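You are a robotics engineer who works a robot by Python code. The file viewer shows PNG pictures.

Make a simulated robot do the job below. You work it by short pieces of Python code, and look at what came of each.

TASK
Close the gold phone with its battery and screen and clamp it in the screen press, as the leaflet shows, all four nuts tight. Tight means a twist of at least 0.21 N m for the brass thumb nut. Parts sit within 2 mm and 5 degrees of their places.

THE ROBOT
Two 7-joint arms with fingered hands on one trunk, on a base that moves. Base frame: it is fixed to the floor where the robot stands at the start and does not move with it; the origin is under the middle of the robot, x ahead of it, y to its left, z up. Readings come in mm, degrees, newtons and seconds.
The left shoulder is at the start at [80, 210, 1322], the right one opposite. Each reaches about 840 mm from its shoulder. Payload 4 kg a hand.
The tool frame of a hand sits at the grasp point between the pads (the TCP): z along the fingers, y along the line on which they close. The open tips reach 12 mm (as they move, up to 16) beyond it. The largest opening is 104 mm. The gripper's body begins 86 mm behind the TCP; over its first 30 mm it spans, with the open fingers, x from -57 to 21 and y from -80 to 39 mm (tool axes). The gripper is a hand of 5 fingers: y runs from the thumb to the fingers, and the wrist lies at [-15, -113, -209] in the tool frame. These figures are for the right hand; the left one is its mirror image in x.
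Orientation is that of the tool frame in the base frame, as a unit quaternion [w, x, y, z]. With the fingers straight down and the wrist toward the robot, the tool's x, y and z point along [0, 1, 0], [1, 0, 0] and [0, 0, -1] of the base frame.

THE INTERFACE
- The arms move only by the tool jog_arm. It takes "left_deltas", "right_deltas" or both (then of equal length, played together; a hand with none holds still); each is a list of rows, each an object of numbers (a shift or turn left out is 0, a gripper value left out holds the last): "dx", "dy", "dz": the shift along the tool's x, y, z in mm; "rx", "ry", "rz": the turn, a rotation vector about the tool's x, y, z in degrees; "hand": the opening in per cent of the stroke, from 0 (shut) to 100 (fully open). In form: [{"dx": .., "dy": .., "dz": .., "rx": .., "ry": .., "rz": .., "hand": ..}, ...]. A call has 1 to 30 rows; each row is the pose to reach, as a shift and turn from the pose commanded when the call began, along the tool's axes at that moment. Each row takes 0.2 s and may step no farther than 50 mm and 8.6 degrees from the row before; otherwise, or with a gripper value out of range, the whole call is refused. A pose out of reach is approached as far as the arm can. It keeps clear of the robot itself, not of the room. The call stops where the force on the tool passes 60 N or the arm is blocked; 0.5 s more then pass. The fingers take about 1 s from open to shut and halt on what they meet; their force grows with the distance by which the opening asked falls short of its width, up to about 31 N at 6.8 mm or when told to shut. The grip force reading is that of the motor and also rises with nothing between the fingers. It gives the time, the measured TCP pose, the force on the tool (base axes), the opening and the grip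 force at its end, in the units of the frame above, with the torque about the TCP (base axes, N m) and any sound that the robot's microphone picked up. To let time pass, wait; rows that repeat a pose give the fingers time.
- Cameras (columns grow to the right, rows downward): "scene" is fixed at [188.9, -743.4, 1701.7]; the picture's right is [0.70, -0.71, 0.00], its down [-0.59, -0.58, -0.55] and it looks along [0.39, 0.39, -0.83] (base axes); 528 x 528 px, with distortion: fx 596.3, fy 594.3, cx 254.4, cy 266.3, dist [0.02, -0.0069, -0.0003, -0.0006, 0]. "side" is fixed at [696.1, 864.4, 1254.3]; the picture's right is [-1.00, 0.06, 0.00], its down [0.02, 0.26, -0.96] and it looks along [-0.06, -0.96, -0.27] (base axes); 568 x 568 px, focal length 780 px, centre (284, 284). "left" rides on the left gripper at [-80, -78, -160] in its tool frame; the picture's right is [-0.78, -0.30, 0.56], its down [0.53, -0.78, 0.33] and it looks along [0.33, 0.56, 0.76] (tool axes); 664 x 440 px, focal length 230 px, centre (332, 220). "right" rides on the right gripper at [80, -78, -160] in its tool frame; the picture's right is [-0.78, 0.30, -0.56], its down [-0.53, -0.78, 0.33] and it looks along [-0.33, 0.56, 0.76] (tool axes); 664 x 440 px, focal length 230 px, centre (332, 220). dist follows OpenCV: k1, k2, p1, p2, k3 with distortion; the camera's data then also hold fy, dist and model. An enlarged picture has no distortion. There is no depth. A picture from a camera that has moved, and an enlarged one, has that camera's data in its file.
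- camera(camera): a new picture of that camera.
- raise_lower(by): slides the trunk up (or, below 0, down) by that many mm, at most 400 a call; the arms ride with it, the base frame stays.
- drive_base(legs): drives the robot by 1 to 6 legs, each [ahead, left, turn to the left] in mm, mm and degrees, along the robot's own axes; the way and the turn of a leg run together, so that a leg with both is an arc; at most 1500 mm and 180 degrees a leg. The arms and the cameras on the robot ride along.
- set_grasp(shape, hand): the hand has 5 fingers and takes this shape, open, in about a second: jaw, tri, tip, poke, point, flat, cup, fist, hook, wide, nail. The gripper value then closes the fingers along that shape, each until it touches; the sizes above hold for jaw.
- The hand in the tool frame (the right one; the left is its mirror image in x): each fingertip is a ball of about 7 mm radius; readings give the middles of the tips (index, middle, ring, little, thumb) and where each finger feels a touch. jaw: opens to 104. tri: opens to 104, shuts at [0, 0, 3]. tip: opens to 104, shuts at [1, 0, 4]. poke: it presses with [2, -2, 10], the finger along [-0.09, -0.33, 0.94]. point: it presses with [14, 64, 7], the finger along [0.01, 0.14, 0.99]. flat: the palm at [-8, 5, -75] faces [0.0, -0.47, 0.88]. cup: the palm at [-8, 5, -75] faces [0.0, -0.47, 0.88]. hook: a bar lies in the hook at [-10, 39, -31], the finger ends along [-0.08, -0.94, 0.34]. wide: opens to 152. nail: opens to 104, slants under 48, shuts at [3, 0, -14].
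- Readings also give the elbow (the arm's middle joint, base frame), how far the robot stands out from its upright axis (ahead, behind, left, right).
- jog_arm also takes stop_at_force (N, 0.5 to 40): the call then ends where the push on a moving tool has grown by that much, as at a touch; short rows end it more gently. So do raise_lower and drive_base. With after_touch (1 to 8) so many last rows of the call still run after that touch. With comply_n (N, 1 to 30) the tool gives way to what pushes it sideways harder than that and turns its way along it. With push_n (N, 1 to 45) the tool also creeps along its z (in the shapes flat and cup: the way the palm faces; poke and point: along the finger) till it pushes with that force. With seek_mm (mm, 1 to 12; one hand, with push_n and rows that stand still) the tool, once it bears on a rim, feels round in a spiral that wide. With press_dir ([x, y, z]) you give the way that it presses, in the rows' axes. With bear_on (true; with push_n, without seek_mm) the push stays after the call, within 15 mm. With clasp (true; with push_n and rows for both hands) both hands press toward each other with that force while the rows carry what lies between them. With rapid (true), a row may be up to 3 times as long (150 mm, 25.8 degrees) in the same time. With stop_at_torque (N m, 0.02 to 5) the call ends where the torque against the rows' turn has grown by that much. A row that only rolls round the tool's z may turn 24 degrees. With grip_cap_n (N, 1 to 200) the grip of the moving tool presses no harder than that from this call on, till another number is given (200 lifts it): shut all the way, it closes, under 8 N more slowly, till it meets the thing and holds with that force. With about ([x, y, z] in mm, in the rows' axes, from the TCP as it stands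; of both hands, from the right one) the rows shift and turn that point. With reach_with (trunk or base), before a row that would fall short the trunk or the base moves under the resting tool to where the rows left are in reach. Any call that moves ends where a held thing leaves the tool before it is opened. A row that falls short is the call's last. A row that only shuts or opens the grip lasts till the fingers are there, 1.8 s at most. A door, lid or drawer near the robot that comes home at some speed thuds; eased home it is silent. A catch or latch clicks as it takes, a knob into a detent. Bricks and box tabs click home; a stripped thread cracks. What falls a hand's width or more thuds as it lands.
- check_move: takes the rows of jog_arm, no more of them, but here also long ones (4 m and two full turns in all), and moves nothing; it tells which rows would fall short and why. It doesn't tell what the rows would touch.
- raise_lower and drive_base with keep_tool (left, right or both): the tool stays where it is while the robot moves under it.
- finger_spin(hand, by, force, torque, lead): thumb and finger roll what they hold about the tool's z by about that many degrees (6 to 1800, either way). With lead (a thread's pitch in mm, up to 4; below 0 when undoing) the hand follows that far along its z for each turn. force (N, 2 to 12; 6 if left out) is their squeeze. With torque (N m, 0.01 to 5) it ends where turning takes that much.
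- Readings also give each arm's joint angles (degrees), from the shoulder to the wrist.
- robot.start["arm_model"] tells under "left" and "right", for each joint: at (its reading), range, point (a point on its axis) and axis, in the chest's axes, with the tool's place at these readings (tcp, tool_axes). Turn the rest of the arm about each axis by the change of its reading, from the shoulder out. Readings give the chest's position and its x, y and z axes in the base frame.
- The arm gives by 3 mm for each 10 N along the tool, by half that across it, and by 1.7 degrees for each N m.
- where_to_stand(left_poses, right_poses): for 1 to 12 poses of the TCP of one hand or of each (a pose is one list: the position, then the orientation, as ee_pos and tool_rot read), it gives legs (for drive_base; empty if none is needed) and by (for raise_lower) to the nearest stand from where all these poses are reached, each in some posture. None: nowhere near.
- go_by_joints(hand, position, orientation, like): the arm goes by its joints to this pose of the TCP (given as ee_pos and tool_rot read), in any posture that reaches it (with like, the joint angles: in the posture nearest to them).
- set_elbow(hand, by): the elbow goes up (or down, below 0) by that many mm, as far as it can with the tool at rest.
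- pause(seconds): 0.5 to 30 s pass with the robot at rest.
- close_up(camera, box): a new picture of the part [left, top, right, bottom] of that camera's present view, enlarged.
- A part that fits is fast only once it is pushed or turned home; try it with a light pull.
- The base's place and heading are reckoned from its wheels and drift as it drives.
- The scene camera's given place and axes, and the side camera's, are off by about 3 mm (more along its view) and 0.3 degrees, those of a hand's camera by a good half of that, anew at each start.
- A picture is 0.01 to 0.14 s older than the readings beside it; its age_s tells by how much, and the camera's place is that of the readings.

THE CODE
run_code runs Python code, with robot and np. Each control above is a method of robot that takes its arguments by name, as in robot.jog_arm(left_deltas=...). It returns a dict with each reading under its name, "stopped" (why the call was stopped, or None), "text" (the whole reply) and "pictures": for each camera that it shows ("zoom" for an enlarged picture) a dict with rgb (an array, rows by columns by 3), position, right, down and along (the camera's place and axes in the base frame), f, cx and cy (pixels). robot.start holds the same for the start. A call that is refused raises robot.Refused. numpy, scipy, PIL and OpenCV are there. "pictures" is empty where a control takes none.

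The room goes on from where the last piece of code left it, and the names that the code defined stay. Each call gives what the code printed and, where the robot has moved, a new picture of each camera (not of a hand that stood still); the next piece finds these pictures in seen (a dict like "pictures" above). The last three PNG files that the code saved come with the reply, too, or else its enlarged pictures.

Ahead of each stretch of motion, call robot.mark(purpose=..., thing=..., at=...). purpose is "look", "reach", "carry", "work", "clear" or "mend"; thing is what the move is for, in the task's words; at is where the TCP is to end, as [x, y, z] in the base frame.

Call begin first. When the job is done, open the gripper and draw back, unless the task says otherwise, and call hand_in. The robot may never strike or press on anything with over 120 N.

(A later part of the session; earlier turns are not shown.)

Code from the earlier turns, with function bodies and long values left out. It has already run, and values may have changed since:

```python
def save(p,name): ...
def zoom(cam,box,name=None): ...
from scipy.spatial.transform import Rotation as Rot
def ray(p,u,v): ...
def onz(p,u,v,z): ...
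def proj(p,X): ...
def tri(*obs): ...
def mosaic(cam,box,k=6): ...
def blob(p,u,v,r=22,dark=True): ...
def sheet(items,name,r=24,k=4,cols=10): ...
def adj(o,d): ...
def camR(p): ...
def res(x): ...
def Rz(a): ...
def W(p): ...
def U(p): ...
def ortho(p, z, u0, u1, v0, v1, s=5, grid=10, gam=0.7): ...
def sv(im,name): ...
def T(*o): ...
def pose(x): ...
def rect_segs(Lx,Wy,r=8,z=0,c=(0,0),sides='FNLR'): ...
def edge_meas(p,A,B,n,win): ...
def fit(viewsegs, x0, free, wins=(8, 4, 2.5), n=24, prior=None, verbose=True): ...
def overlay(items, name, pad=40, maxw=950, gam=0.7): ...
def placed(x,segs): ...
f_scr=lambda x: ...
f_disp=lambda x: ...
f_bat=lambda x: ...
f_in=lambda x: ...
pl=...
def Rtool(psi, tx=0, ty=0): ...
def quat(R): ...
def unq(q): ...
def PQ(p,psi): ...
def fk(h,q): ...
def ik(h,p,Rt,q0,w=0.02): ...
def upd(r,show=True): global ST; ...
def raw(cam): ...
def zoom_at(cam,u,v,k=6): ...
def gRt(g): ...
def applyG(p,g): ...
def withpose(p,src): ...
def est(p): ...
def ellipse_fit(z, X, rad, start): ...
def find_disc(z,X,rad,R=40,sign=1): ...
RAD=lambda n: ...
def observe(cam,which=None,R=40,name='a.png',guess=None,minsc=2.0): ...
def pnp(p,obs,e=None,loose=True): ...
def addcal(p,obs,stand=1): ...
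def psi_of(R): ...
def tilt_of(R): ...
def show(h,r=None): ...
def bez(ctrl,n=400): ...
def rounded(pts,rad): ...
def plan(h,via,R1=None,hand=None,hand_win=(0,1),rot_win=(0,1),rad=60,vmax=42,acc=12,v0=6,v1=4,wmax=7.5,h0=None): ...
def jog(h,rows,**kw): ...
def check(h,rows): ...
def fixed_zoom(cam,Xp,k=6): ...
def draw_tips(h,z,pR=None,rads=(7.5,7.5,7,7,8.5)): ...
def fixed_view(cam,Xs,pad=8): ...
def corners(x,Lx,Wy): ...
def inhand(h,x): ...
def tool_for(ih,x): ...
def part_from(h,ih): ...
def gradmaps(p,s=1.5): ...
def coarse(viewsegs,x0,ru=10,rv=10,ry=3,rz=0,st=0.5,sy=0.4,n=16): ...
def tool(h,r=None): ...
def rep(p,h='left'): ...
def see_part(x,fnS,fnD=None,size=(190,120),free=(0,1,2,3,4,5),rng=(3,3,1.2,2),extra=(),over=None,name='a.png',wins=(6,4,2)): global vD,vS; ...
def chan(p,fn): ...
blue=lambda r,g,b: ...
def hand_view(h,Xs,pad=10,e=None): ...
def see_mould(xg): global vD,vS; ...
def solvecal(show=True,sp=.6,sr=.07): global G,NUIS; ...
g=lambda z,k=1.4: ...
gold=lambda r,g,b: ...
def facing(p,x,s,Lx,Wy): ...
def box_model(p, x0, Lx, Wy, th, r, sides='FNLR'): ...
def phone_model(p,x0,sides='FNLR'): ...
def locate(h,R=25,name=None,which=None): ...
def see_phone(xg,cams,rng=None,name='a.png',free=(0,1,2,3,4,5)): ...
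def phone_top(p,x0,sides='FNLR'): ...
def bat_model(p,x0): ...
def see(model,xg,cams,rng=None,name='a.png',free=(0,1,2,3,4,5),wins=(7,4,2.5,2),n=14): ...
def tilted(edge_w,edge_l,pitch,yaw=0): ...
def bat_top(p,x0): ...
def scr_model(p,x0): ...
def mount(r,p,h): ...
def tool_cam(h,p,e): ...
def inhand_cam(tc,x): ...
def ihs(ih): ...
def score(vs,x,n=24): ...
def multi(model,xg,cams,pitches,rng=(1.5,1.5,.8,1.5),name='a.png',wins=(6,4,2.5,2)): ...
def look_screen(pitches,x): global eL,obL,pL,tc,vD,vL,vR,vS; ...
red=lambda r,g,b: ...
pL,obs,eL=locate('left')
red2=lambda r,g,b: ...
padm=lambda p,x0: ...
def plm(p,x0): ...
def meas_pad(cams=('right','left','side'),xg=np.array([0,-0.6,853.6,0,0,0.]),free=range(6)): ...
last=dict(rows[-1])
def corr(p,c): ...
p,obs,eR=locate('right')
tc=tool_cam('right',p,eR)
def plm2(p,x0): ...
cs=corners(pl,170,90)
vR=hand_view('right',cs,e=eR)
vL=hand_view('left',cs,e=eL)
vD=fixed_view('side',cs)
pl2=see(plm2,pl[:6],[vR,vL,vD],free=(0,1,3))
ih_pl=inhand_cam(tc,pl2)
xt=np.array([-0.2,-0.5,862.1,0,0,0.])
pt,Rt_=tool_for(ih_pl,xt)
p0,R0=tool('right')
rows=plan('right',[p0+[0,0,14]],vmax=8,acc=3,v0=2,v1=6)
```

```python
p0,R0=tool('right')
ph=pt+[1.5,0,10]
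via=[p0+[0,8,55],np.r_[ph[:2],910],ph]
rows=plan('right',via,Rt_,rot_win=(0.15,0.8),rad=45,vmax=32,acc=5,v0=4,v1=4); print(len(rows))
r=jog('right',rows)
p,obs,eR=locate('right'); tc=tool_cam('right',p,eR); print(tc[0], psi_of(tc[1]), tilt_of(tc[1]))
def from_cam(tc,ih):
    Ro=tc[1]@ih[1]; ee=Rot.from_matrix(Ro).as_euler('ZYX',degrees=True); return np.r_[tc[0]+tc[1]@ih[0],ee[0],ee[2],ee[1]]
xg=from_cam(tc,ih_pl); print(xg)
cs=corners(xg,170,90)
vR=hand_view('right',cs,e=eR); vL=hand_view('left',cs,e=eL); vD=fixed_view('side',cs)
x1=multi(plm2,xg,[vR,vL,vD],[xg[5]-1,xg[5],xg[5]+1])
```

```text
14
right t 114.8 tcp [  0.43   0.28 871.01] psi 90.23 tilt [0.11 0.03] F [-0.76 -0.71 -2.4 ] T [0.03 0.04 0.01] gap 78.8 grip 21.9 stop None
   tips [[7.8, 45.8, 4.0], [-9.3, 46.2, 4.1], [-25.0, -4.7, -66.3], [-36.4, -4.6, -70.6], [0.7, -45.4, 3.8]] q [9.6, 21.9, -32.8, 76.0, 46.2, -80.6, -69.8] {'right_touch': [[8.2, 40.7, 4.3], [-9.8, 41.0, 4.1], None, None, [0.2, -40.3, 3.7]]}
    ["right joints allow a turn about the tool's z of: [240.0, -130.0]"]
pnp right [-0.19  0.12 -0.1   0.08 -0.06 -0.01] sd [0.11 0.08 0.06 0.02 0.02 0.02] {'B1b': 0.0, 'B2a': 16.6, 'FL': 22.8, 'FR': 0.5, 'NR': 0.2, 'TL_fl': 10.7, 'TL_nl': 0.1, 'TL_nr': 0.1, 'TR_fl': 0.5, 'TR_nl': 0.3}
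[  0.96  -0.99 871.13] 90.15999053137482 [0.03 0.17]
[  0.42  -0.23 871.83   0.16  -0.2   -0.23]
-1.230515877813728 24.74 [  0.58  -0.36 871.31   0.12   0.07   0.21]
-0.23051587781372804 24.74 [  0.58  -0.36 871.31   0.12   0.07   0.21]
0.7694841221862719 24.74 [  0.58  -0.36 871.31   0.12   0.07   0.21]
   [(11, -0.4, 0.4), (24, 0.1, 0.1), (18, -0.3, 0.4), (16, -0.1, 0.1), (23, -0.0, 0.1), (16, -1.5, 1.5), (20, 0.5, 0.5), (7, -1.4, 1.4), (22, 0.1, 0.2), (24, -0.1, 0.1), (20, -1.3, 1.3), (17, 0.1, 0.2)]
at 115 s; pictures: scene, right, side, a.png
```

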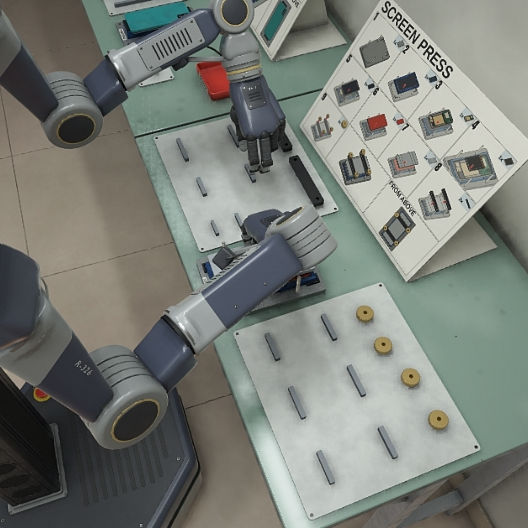

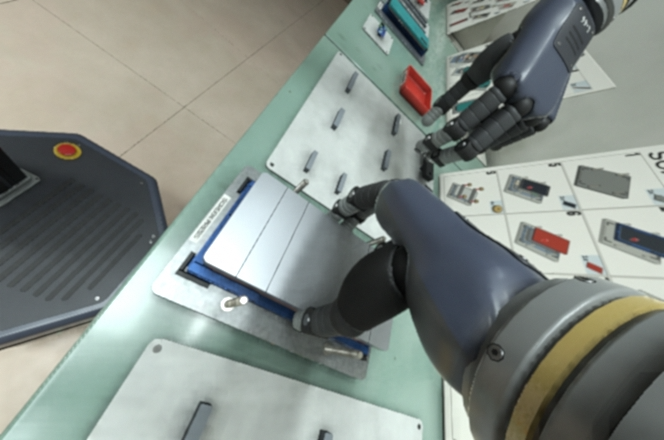

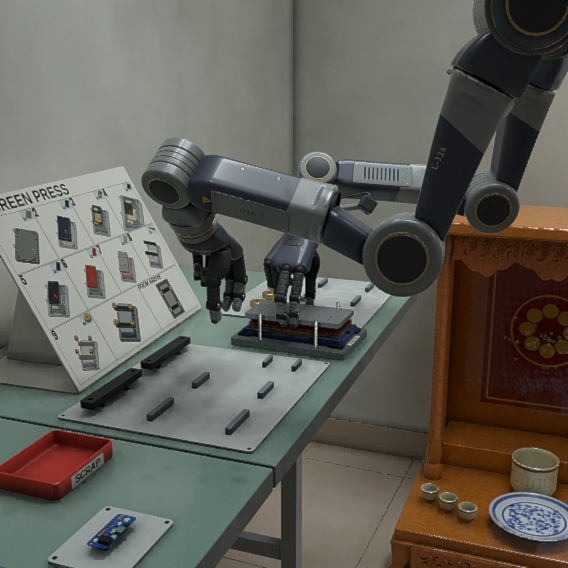

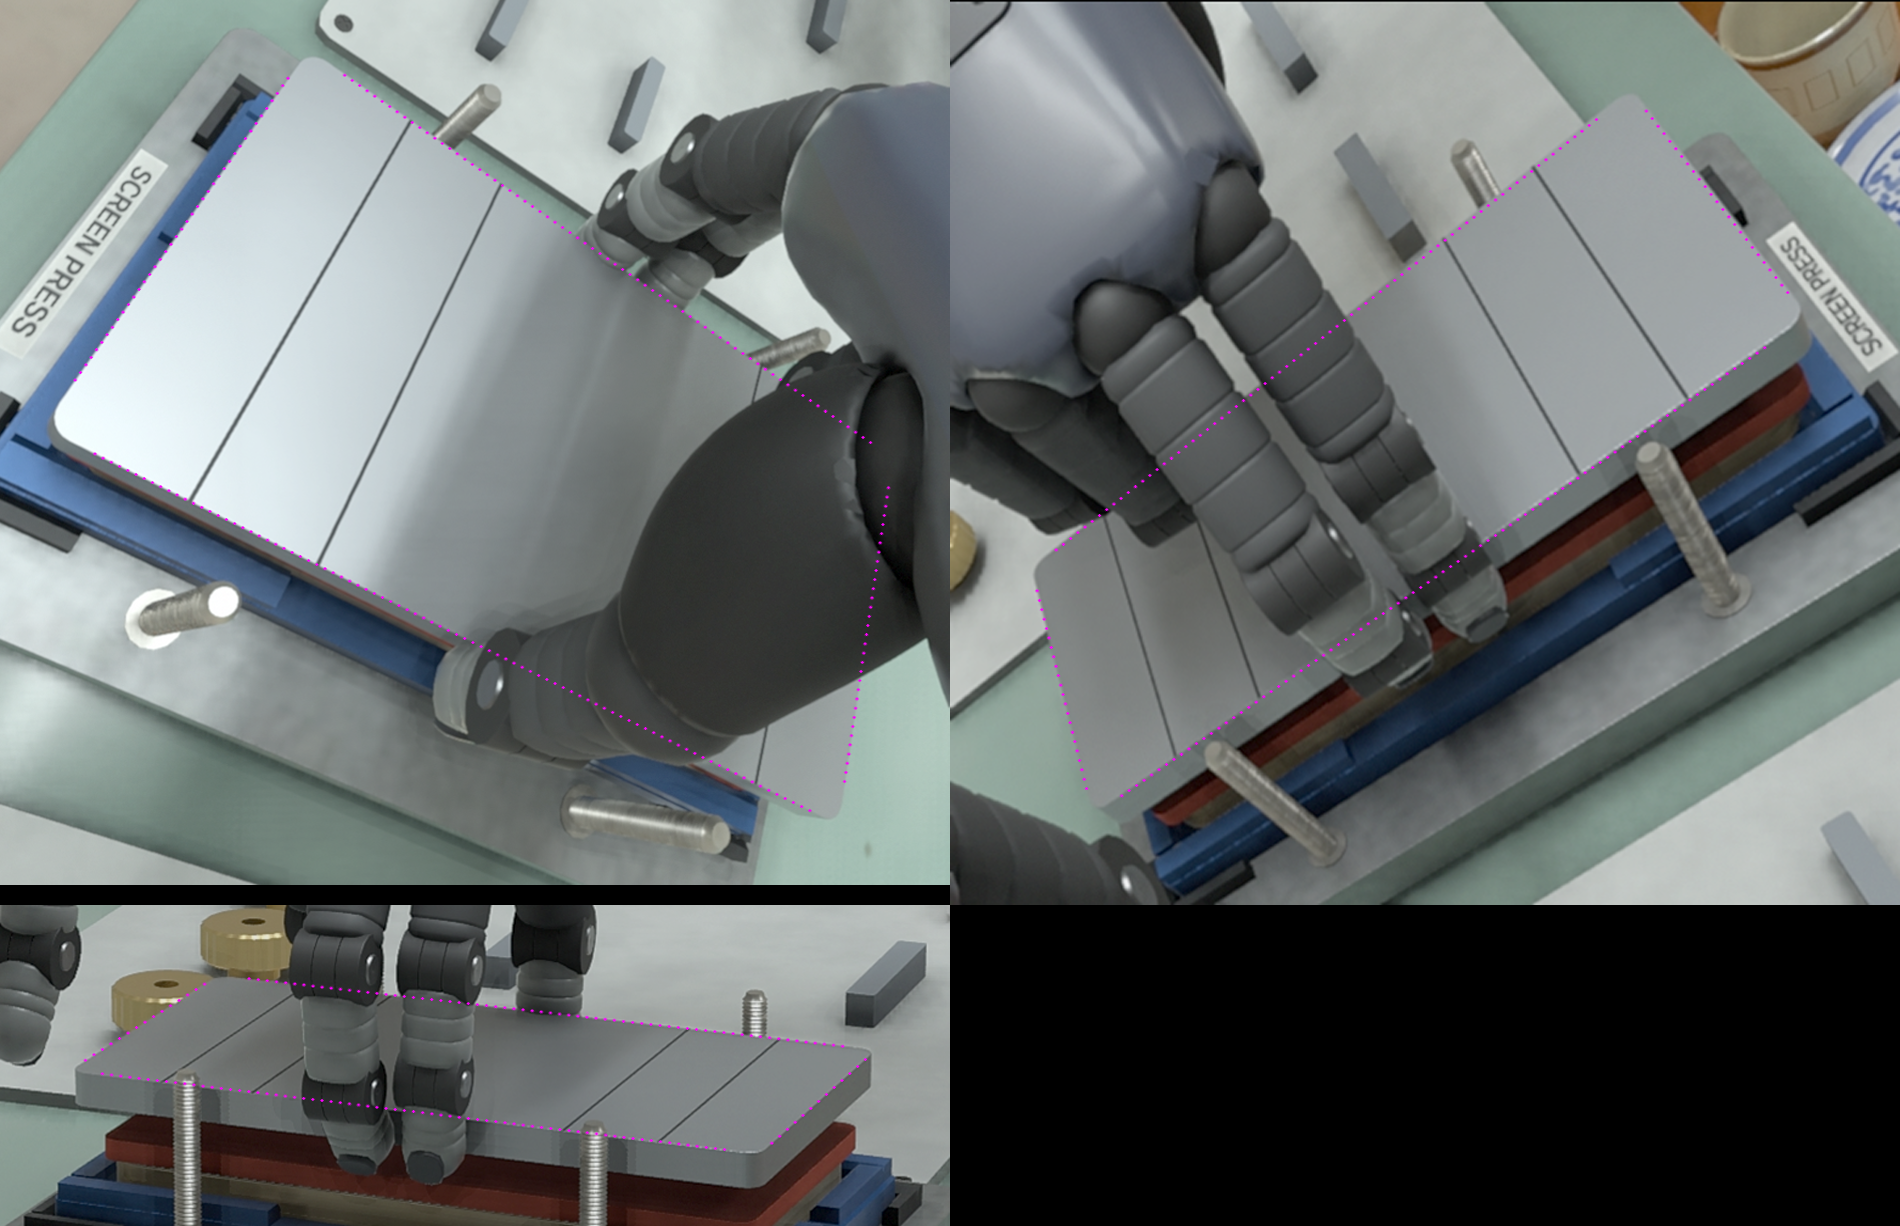

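```python
ih=inhand('right',x1)
pt,Rt_=tool_for(ih,np.array([-0.2,-0.5,862.0,0,0,0.]))
p0,R0=tool('right'); print(pt-p0,psi_of(Rt_),tilt_of(Rt_))
rows=plan('right',[pt+[0,0,5],pt],Rt_,rot_win=(0,0.55),rad=3,vmax=3.5,acc=1.5,v0=3,v1=1)
print(len(rows))
r=jog('right',rows)
p,obs,eR=locate('right'); tc=tool_cam('right',p,eR); print(tc[0], psi_of(tc[1]), tilt_of(tc[1]))
def meas_plate(cams=('right','left','side'),xg=np.array([-0.2,-0.5,862.2,0,0,0.]),free=range(6)):
    cs=corners(xg,170,90); vs=[hand_view(c,cs,e={'right':eR,'left':eL}[c]) if c in('left','right') else fixed_view(c,cs) for c in cams]
    return see(plm2,xg,vs,wins=(7,4,2.5,2),free=free)
x2=meas_plate()
```

```text
[-0.78 -0.14 -9.31] 90.1104841053971 [ 0.32 -0.04]
4
right t 115.8 tcp [  0.03  -0.25 862.11] psi 90.23 tilt [0.2  0.16] F [ 0.31  0.49 -2.6 ] T [-0.   -0.04  0.01] gap 78.8 grip 22.9 stop None
   tips [[7.8, 45.8, 4.0], [-9.3, 46.2, 4.1], [-25.0, -4.7, -66.3], [-36.4, -4.6, -70.6], [0.7, -45.4, 3.8]] q [9.4, 21.5, -32.8, 74.7, 46.2, -79.3, -70.8] {'right_touch': [[8.2, 40.8, 4.0], [-9.3, 41.1, 4.5], None, None, [0.3, -40.9, 4.1]]}
    ["right joints allow a turn about the tool's z of: [230.0, -120.0]"]
pnp right [ 0.17  0.35 -0.34  0.04  0.05  0.04] sd [0.1  0.07 0.06 0.01 0.02 0.02] {'B1a': 34.2, 'B1b': 0.0, 'B2a': 0.3, 'FL': 22.9, 'FR': 0.4, 'NR': 0.2, 'TL_fl': 35.2, 'TL_nl': 0.1, 'TL_nr': 0.2, 'TR_fl': 0.5, 'TR_nl': 0.2}
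[  0.25  -0.08 862.3 ] 90.20083683627053 [0.06 0.17]
   [(5, -0.3, 0.3), (14, 0.0, 0.0), (11, -0.4, 0.6), (9, -0.1, 0.1), (14, -0.1, 0.1), (9, -1.7, 1.7), (13, 0.9, 0.9), (6, -1.6, 1.6), (13, 0.0, 0.2), (14, -0.0, 0.0), (12, -1.0, 1.0), (11, 0.2, 0.3)]
[ -0.2  -0.5 862.2   0.    0.    0. ] [ -0.15   0.54 862.48   0.17  -0.02  -0.02]
at 116 s; pictures: scene, right, side, a.png
```

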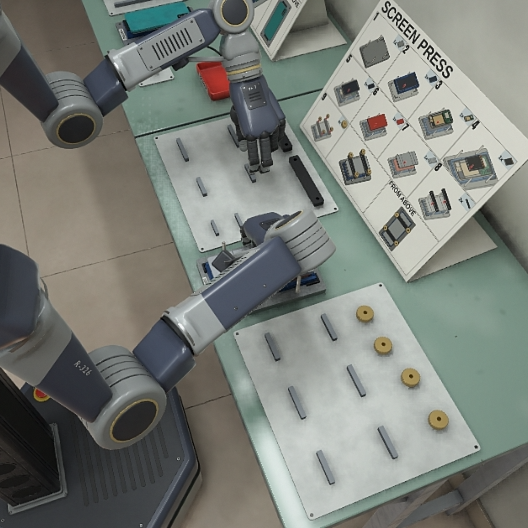

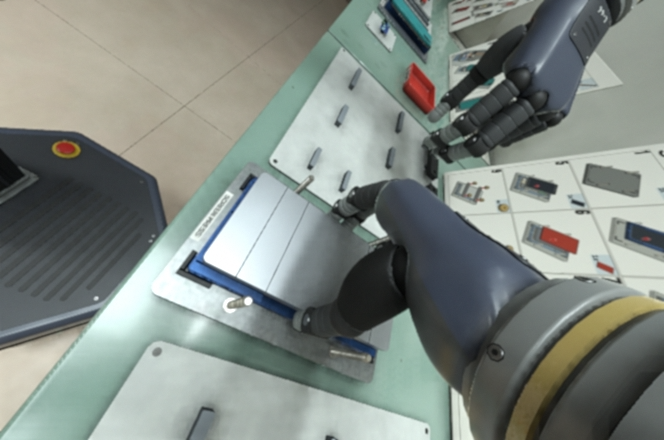

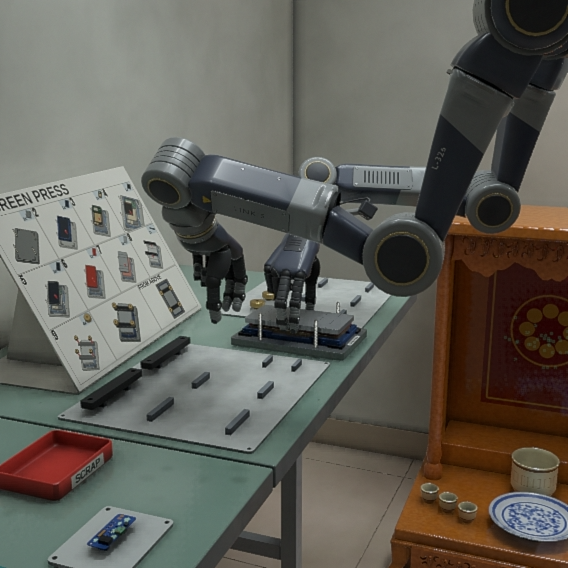

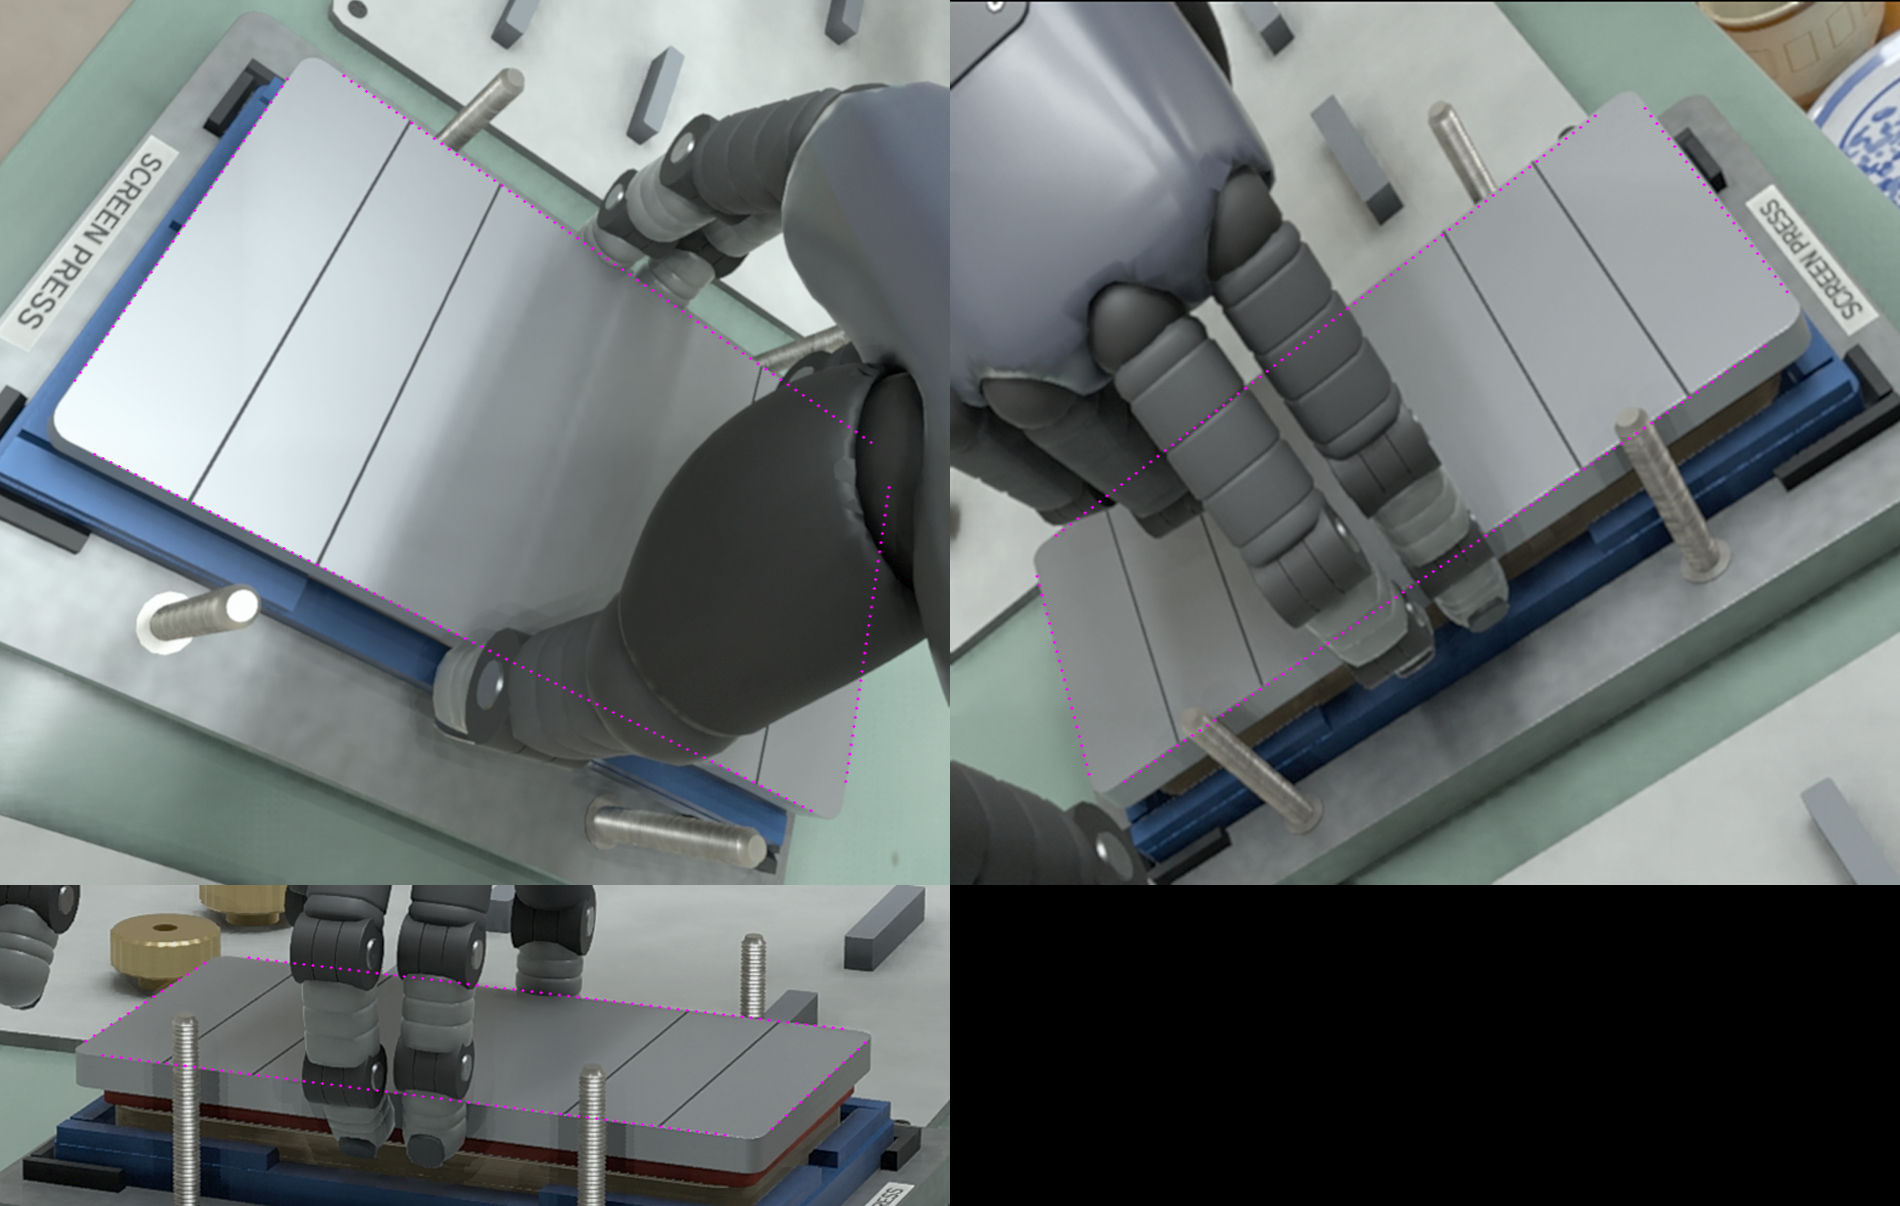

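```python
def rel(h,d,rv=(0,0,0),**kw):
    # a row from a press-frame shift d and a press-frame rotation vector rv (deg)
    p0,R0=tool(h); a=R0.T@np.array(d,float); b=R0.T@np.array(rv,float)
    return dict(zip(('dx','dy','dz','rx','ry','rz'),[round(float(v),3) for v in np.r_[a,b]]),**kw)
rows=[rel('right',[0,-0.9,0]),rel('right',[0,-0.9,-0.6]),rel('right',[0,-0.9,-1.2])]
r=jog('right',rows)
p,obs,eR=locate('right'); tc=tool_cam('right',p,eR); print(tc[0], psi_of(tc[1]), tilt_of(tc[1]))
x3=meas_plate()
```

```text
right t 116.8 tcp [  0.93  -0.03 861.01] psi 90.23 tilt [0.28 0.3 ] F [0.31 0.27 0.6 ] T [-0.01 -0.03  0.05] gap 79.3 grip 22.1 stop None
   tips [[7.8, 45.8, 4.0], [-9.3, 46.2, 4.1], [-25.4, -3.6, -65.4], [-36.4, -4.6, -70.6], [0.7, -45.4, 3.8]] q [9.6, 21.4, -32.7, 74.6, 46.2, -79.3, -71.1] {'right_touch': [[8.0, 40.5, 4.0], [-8.9, 40.9, 4.2], None, None, [0.0, -41.7, 3.7]]}
    ["right joints allow a turn about the tool's z of: [230.0, -120.0]"]
pnp right [ 0.03  1.35 -0.95  0.05  0.03  0.05] sd [0.1  0.07 0.05 0.01 0.02 0.02] {'B1a': 28.1, 'B1b': 0.1, 'B2a': 0.1, 'FL': 24.8, 'FR': 0.5, 'NR': 0.2, 'TL_nl': 0.0, 'TL_nr': 0.1, 'TR_fl': 0.4, 'TR_nl': 0.1}
[  0.78  -1.51 861.83] 90.20941806272009 [0.14 0.22]
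   [(5, -0.4, 0.4), (14, 0.1, 0.1), (10, -0.4, 0.4), (9, -0.1, 0.1), (14, -0.1, 0.1), (10, -1.2, 1.2), (12, 0.9, 0.9), (4, -0.6, 1.3), (13, -0.0, 0.2), (14, -0.0, 0.1), (11, -1.1, 1.1), (10, 0.1, 0.2)]
[ -0.2  -0.5 862.2   0.    0.    0. ] [  0.33  -0.84 862.3    0.13   0.06  -0.09]
at 117 s; pictures: scene, side, a.png
```

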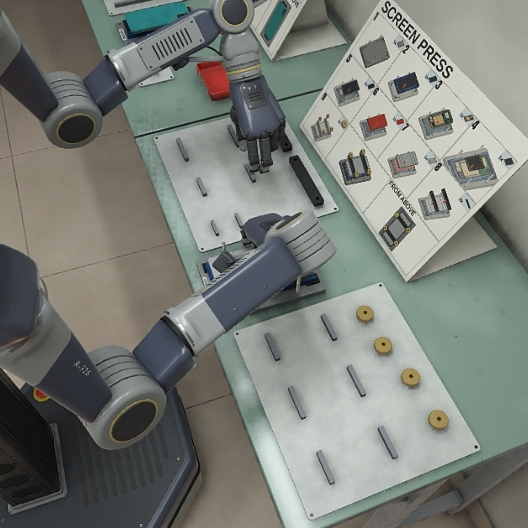

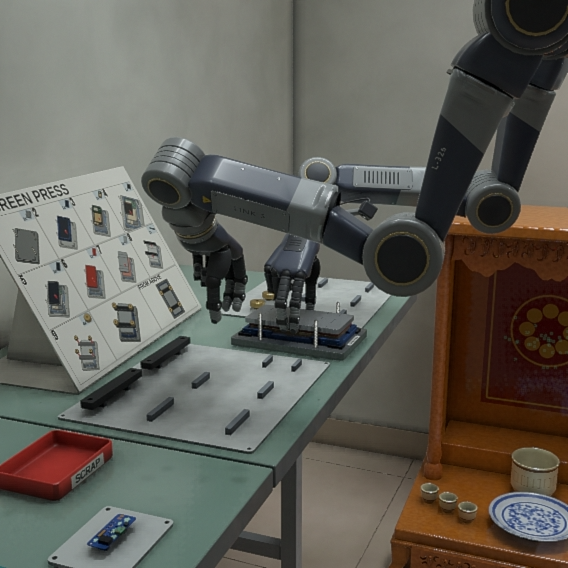

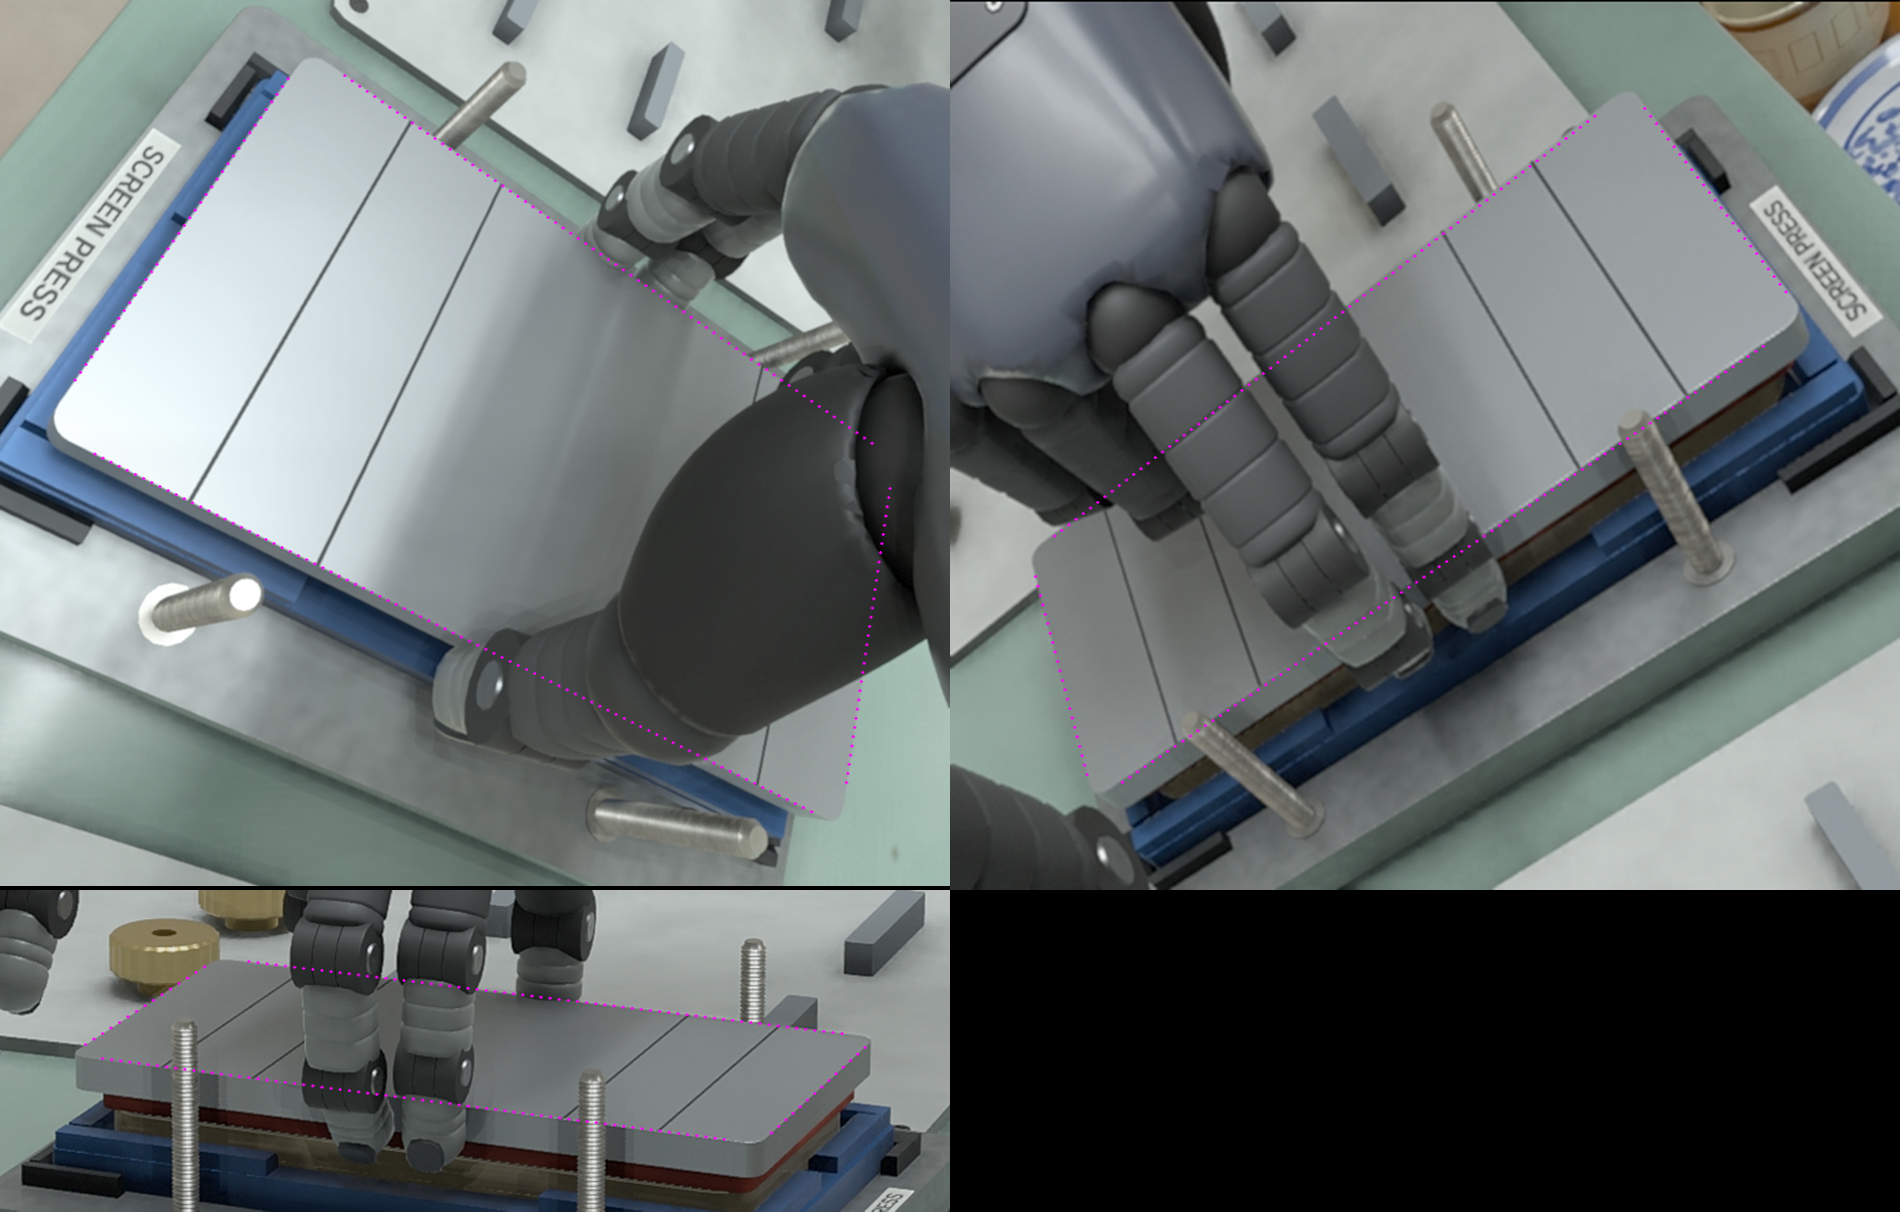

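```python
ppark=np.array([60,-195,920.])
robot.mark(purpose='clear',thing='grey plate',at=rep(ppark,'right'))
r=jog('right',[{'hand':84},{'hand':92}])
p0,R0=tool('right')
rows=plan('right',[p0+[0,0,58],ppark],Rtool(86),rot_win=(0.3,1),rad=40,vmax=40,acc=9,v0=5,v1=6); print(len(rows))
r=jog('right',rows)
p,obs,eR=locate('right'); tc=tool_cam('right',p,eR); print(tc[0], psi_of(tc[1]), tilt_of(tc[1]))
PLATE=meas_plate(cams=('right','left','side','scene'))
```

```text
right t 118.5 tcp [ -0.21  -2.94 859.31] psi 90.23 tilt [0.09 0.14] F [ 0.36 -0.05  0.1 ] T [0.02 0.02 0.03] gap 94.6 grip 0.2 stop None
   tips [[9.6, 55.0, 4.4], [-9.2, 54.8, 4.8], [-24.9, -5.7, -55.4], [-35.9, -9.1, -62.8], [-0.6, -55.6, 2.9]] q [9.6, 21.4, -32.7, 74.5, 46.2, -79.3, -71.2] {}
    ["right joints allow a turn about the tool's z of: [230.0, -120.0]"]
10
right t 120.8 tcp [  58.46 -194.54  922.11] psi 85.75 tilt [-0.09  0.45] F [-0.62  1.03  0.4 ] T [-0.01 -0.03  0.01] gap 94.6 grip 0.1 stop None
   tips [[9.6, 55.0, 4.4], [-9.2, 54.8, 4.8], [-25.0, -6.8, -55.4], [-36.5, -9.2, -61.8], [-0.6, -55.6, 2.9]] q [29.6, 33.3, -25.3, 69.2, 51.7, -98.5, -85.5] {}
    ["right joints allow a turn about the tool's z of: [180.0, -110.0]"]
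pnp right [ 0.53  1.14 -0.31  0.03  0.1  -0.01] sd [0.2  0.15 0.12 0.02 0.03 0.02] {'B1a': 0.1, 'B1b': 0.1, 'B2a': 0.1, 'B2b': 0.2, 'FR': 20.3, 'N1': 0.0, 'N3': 0.2, 'NL': 15.5, 'TL_fl': 0.1, 'TL_fr': 0.2, 'TL_nl': 0.3, 'TR_fl': 4.5, 'TR_nl': 0.2}
[  59.49 -194.78  921.69] 85.75520816283675 [0.05 0.51]
   [(8, 0.1, 0.1), (14, -0.4, 0.4), (14, -0.1, 0.1), (12, -1.0, 1.0), (14, -0.2, 0.2), (5, -1.7, 1.7), (13, 0.0, 0.1), (14, -0.8, 0.8), (13, -0.0, 0.1), (14, -0.1, 0.1), (13, -0.4, 0.4), (13, 0.1, 0.2), (14, -0.3, 0.3), (14, 0.2, 0.2), (14, -0.5, 0.5), (14, -0.1, 0.1)]
[ -0.2  -0.5 862.2   0.    0.    0. ] [  0.38  -0.7  862.09   0.09  -0.08  -0.08]
at 121 s; pictures: scene, right, side, a.png
```

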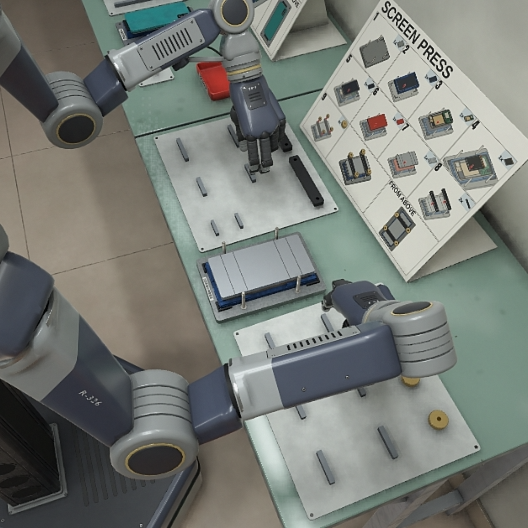

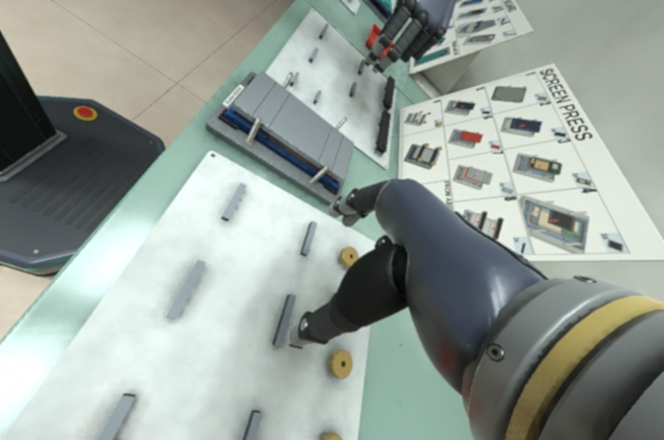

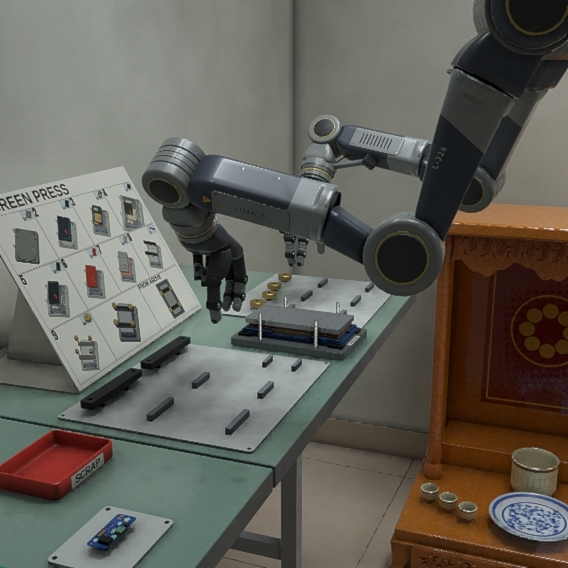

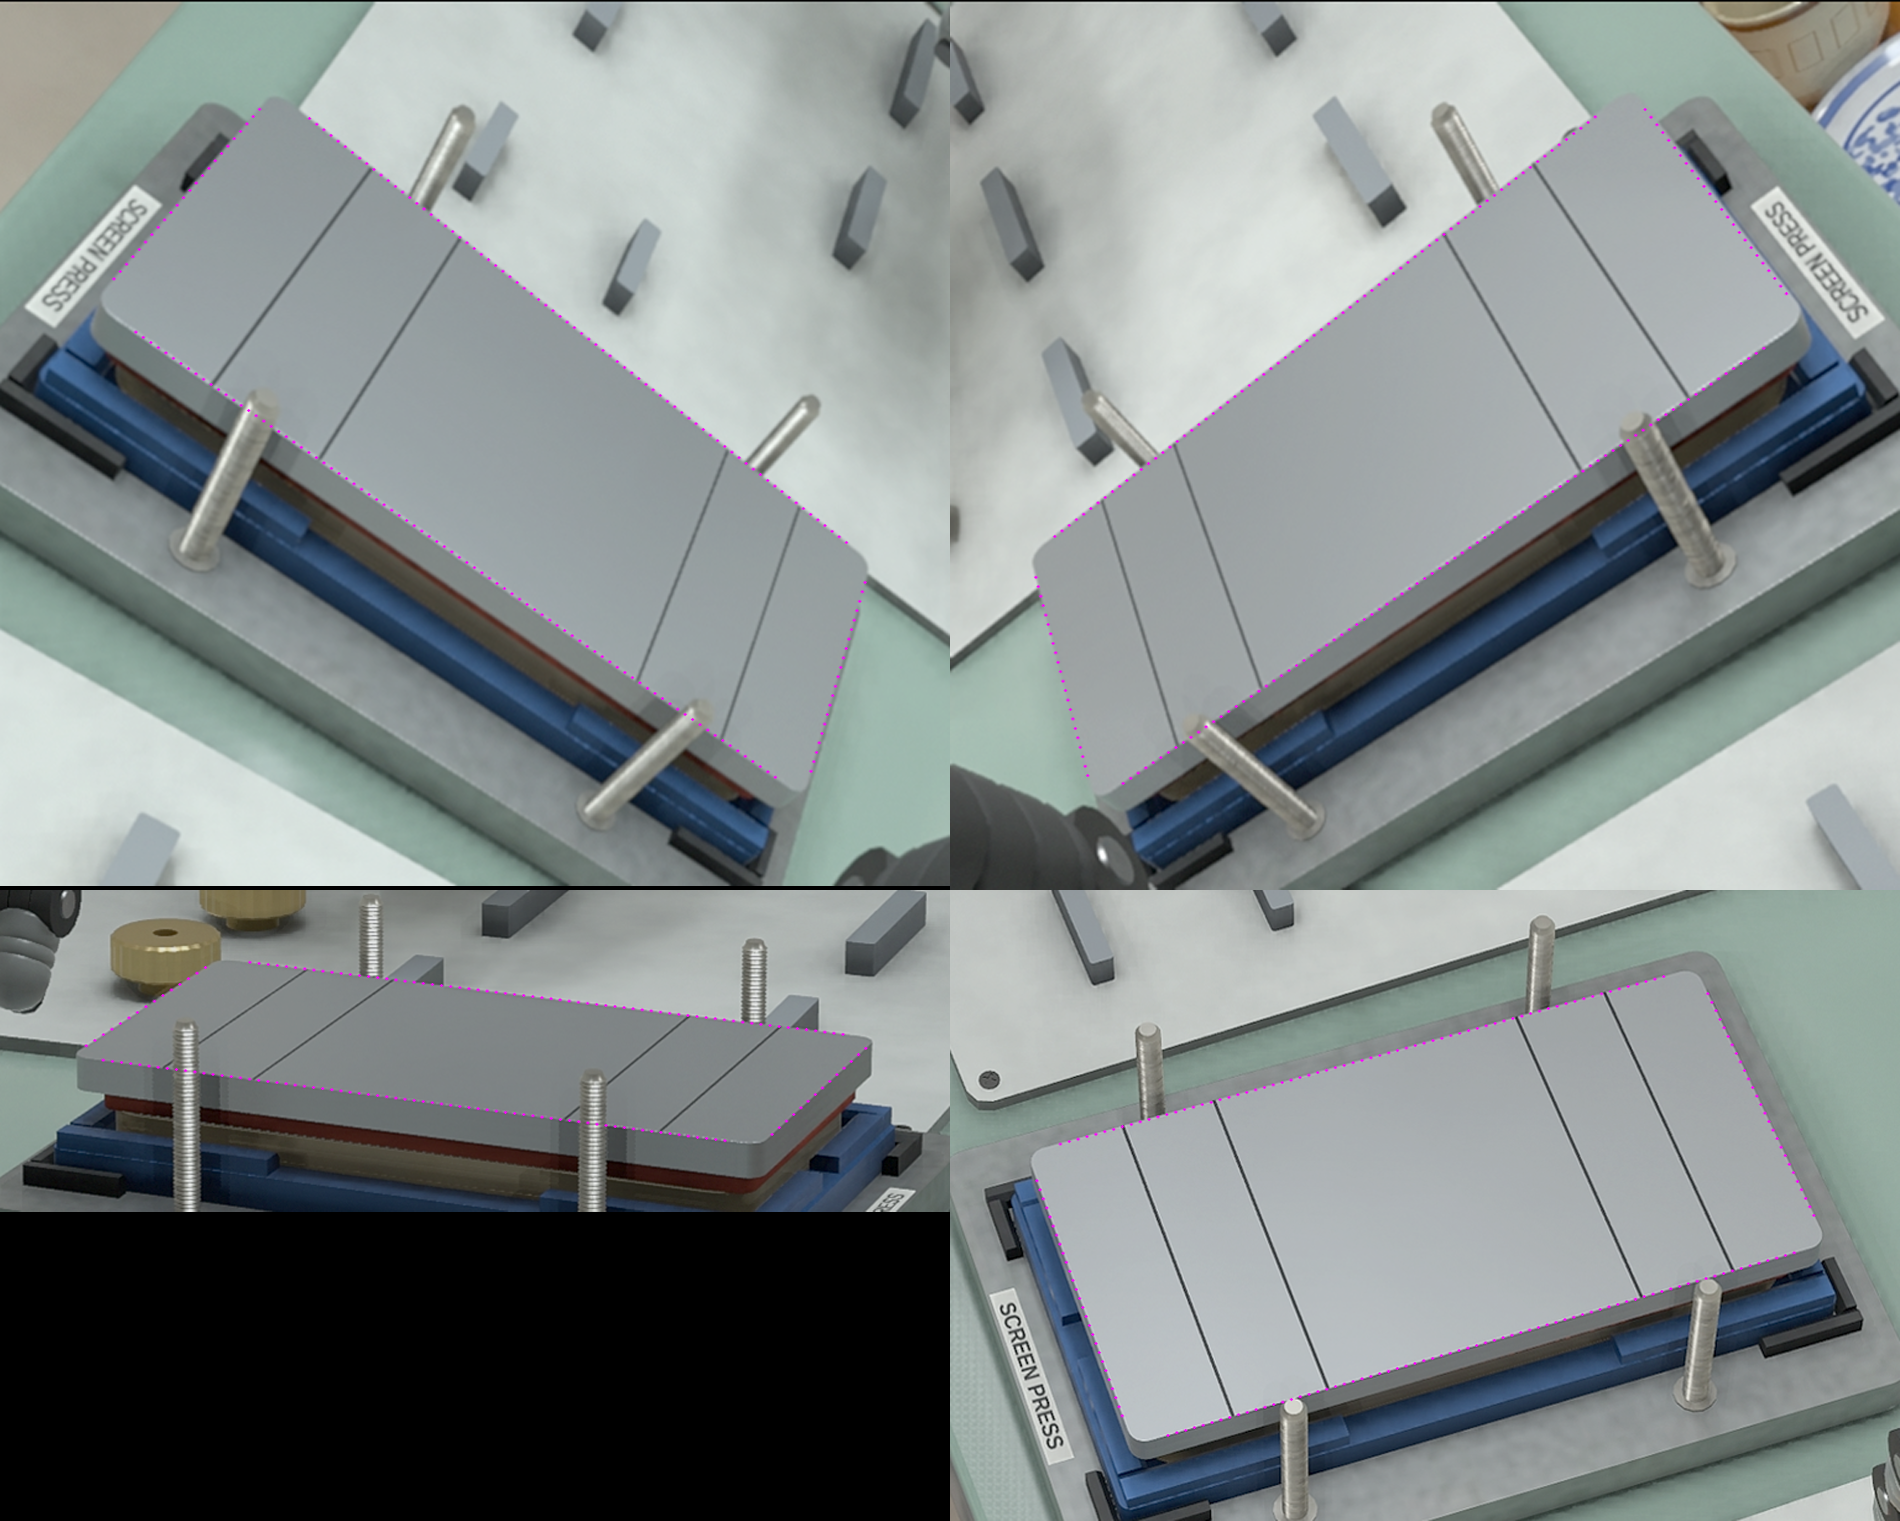

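```python
B1=np.array([146.86,321.92,842.1,2.1,0,0]); B2=np.array([152.35,172.0,842.1,2.1,0,0])
cs=corners(B2,24,130)+corners(B1,24,130)
vS=fixed_view('scene',cs); vD=fixed_view('side',cs,pad=14); vL=hand_view('left',corners(B2,24,130),e=eL)
sv((255*(vS['rgb']/255.)**.55).astype(np.uint8),'a.png'); sv((255*(vD['rgb']/255.)**.55).astype(np.uint8),'b.png')
z=mosaic('scene',[370,130,510,260]); sv(z['rgb'],'c.png')
```

```text
at 121 s; pictures: a.png, b.png, c.png
```

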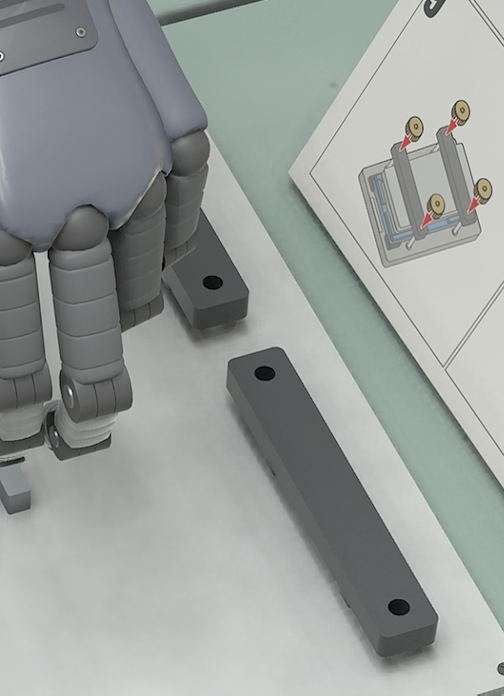

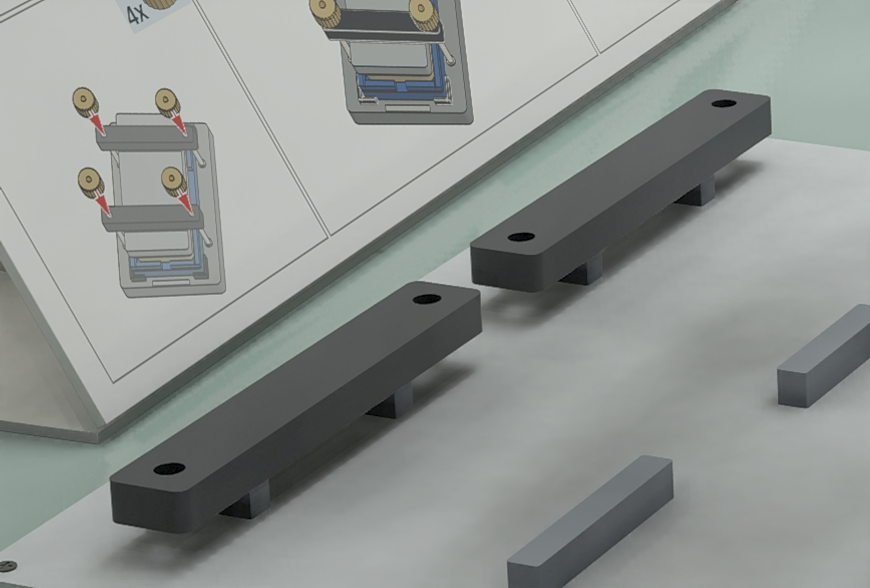

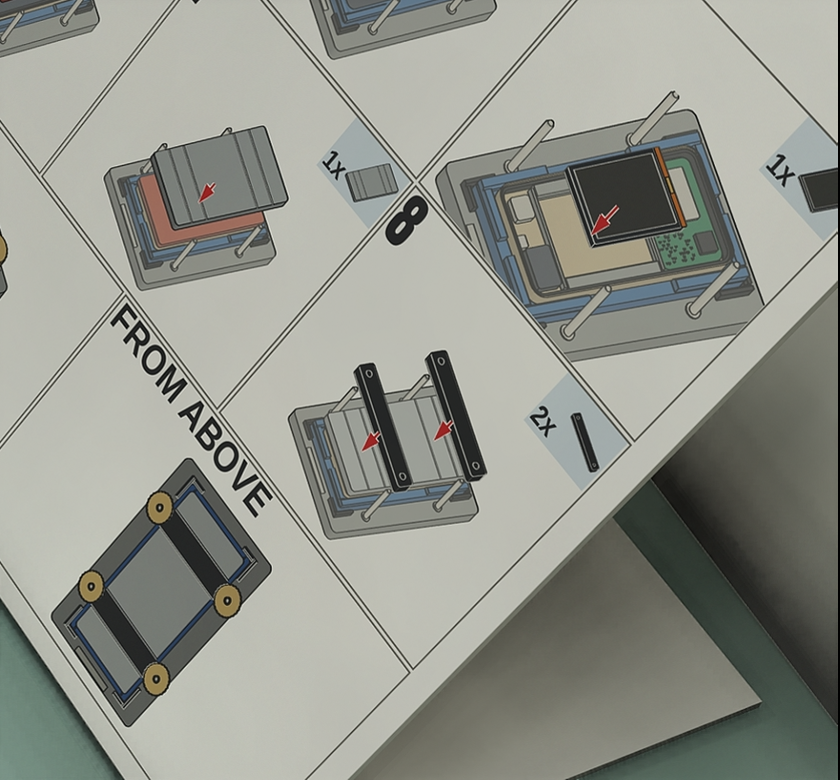

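```python
def barfit_model(p,x0):
    f={s:facing(p,x0,s,20,126) for s in 'FNLR'}
    return lambda x:[rect_segs(x[6],x[7],4,z=-x[8] if f[s] else 0,sides=s)[0] for s in 'FNLR']+[rect_segs(x[6],x[7],4,z=0,sides=s)[0] for s in 'FNLR' if f[s]]
cs=corners(B2,24,130)
vS=fixed_view('scene',cs); vD=fixed_view('side',cs,pad=14); vR=hand_view('right',cs,e=eR)
y=see(barfit_model,np.r_[B2,20,126,10],[vS,vD,vR],free=(0,1,2,3,6,7,8),wins=(9,6,4,2.5)); print(y)
p0,R0=tool('left')
pg=np.array([B2[0],B2[1],843.0])
rows=plan('left',[np.r_[pg[:2],915],pg+[0,0,4]],Rtool(2.1,-0.5),hand=36,rot_win=(0,0.75),rad=50,vmax=40,acc=9)
check('left',rows)
```

```text
[(14, -0.1, 0.1), (10, -0.0, 0.1), (14, -0.1, 0.1), (12, 0.1, 0.1), (14, -0.1, 0.1), (14, 0.0, 0.0), (14, -0.1, 0.1), (12, -0.2, 0.3), (14, 0.0, 0.1), (14, -0.0, 0.0), (14, 0.2, 0.2), (14, -0.0, 0.0), (14, 0.5, 0.5), (7, 0.1, 0.2), (12, 0.3, 0.3), (14, 0.1, 0.1), (6, 0.1, 0.2), (14, -0.2, 0.2)]
[152.35 172.   842.1    2.1    0.     0.  ] [152.33 172.   842.06   2.1    0.     0.  ]
[152.33 172.   842.06   2.1    0.     0.    19.91 125.92   9.79]
15 every row is in reach
left fingertips at the last pose, as now bent (base frame): [[832.0, -297.0, 842.0], [840.0, -282.0, 842.0], [815.0, -252.0, 900.0], [818.0, -241.0, 906.0], [785.0, -266.0, 842.0]]
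at 121 s; pictures: scene, side, a.png
```

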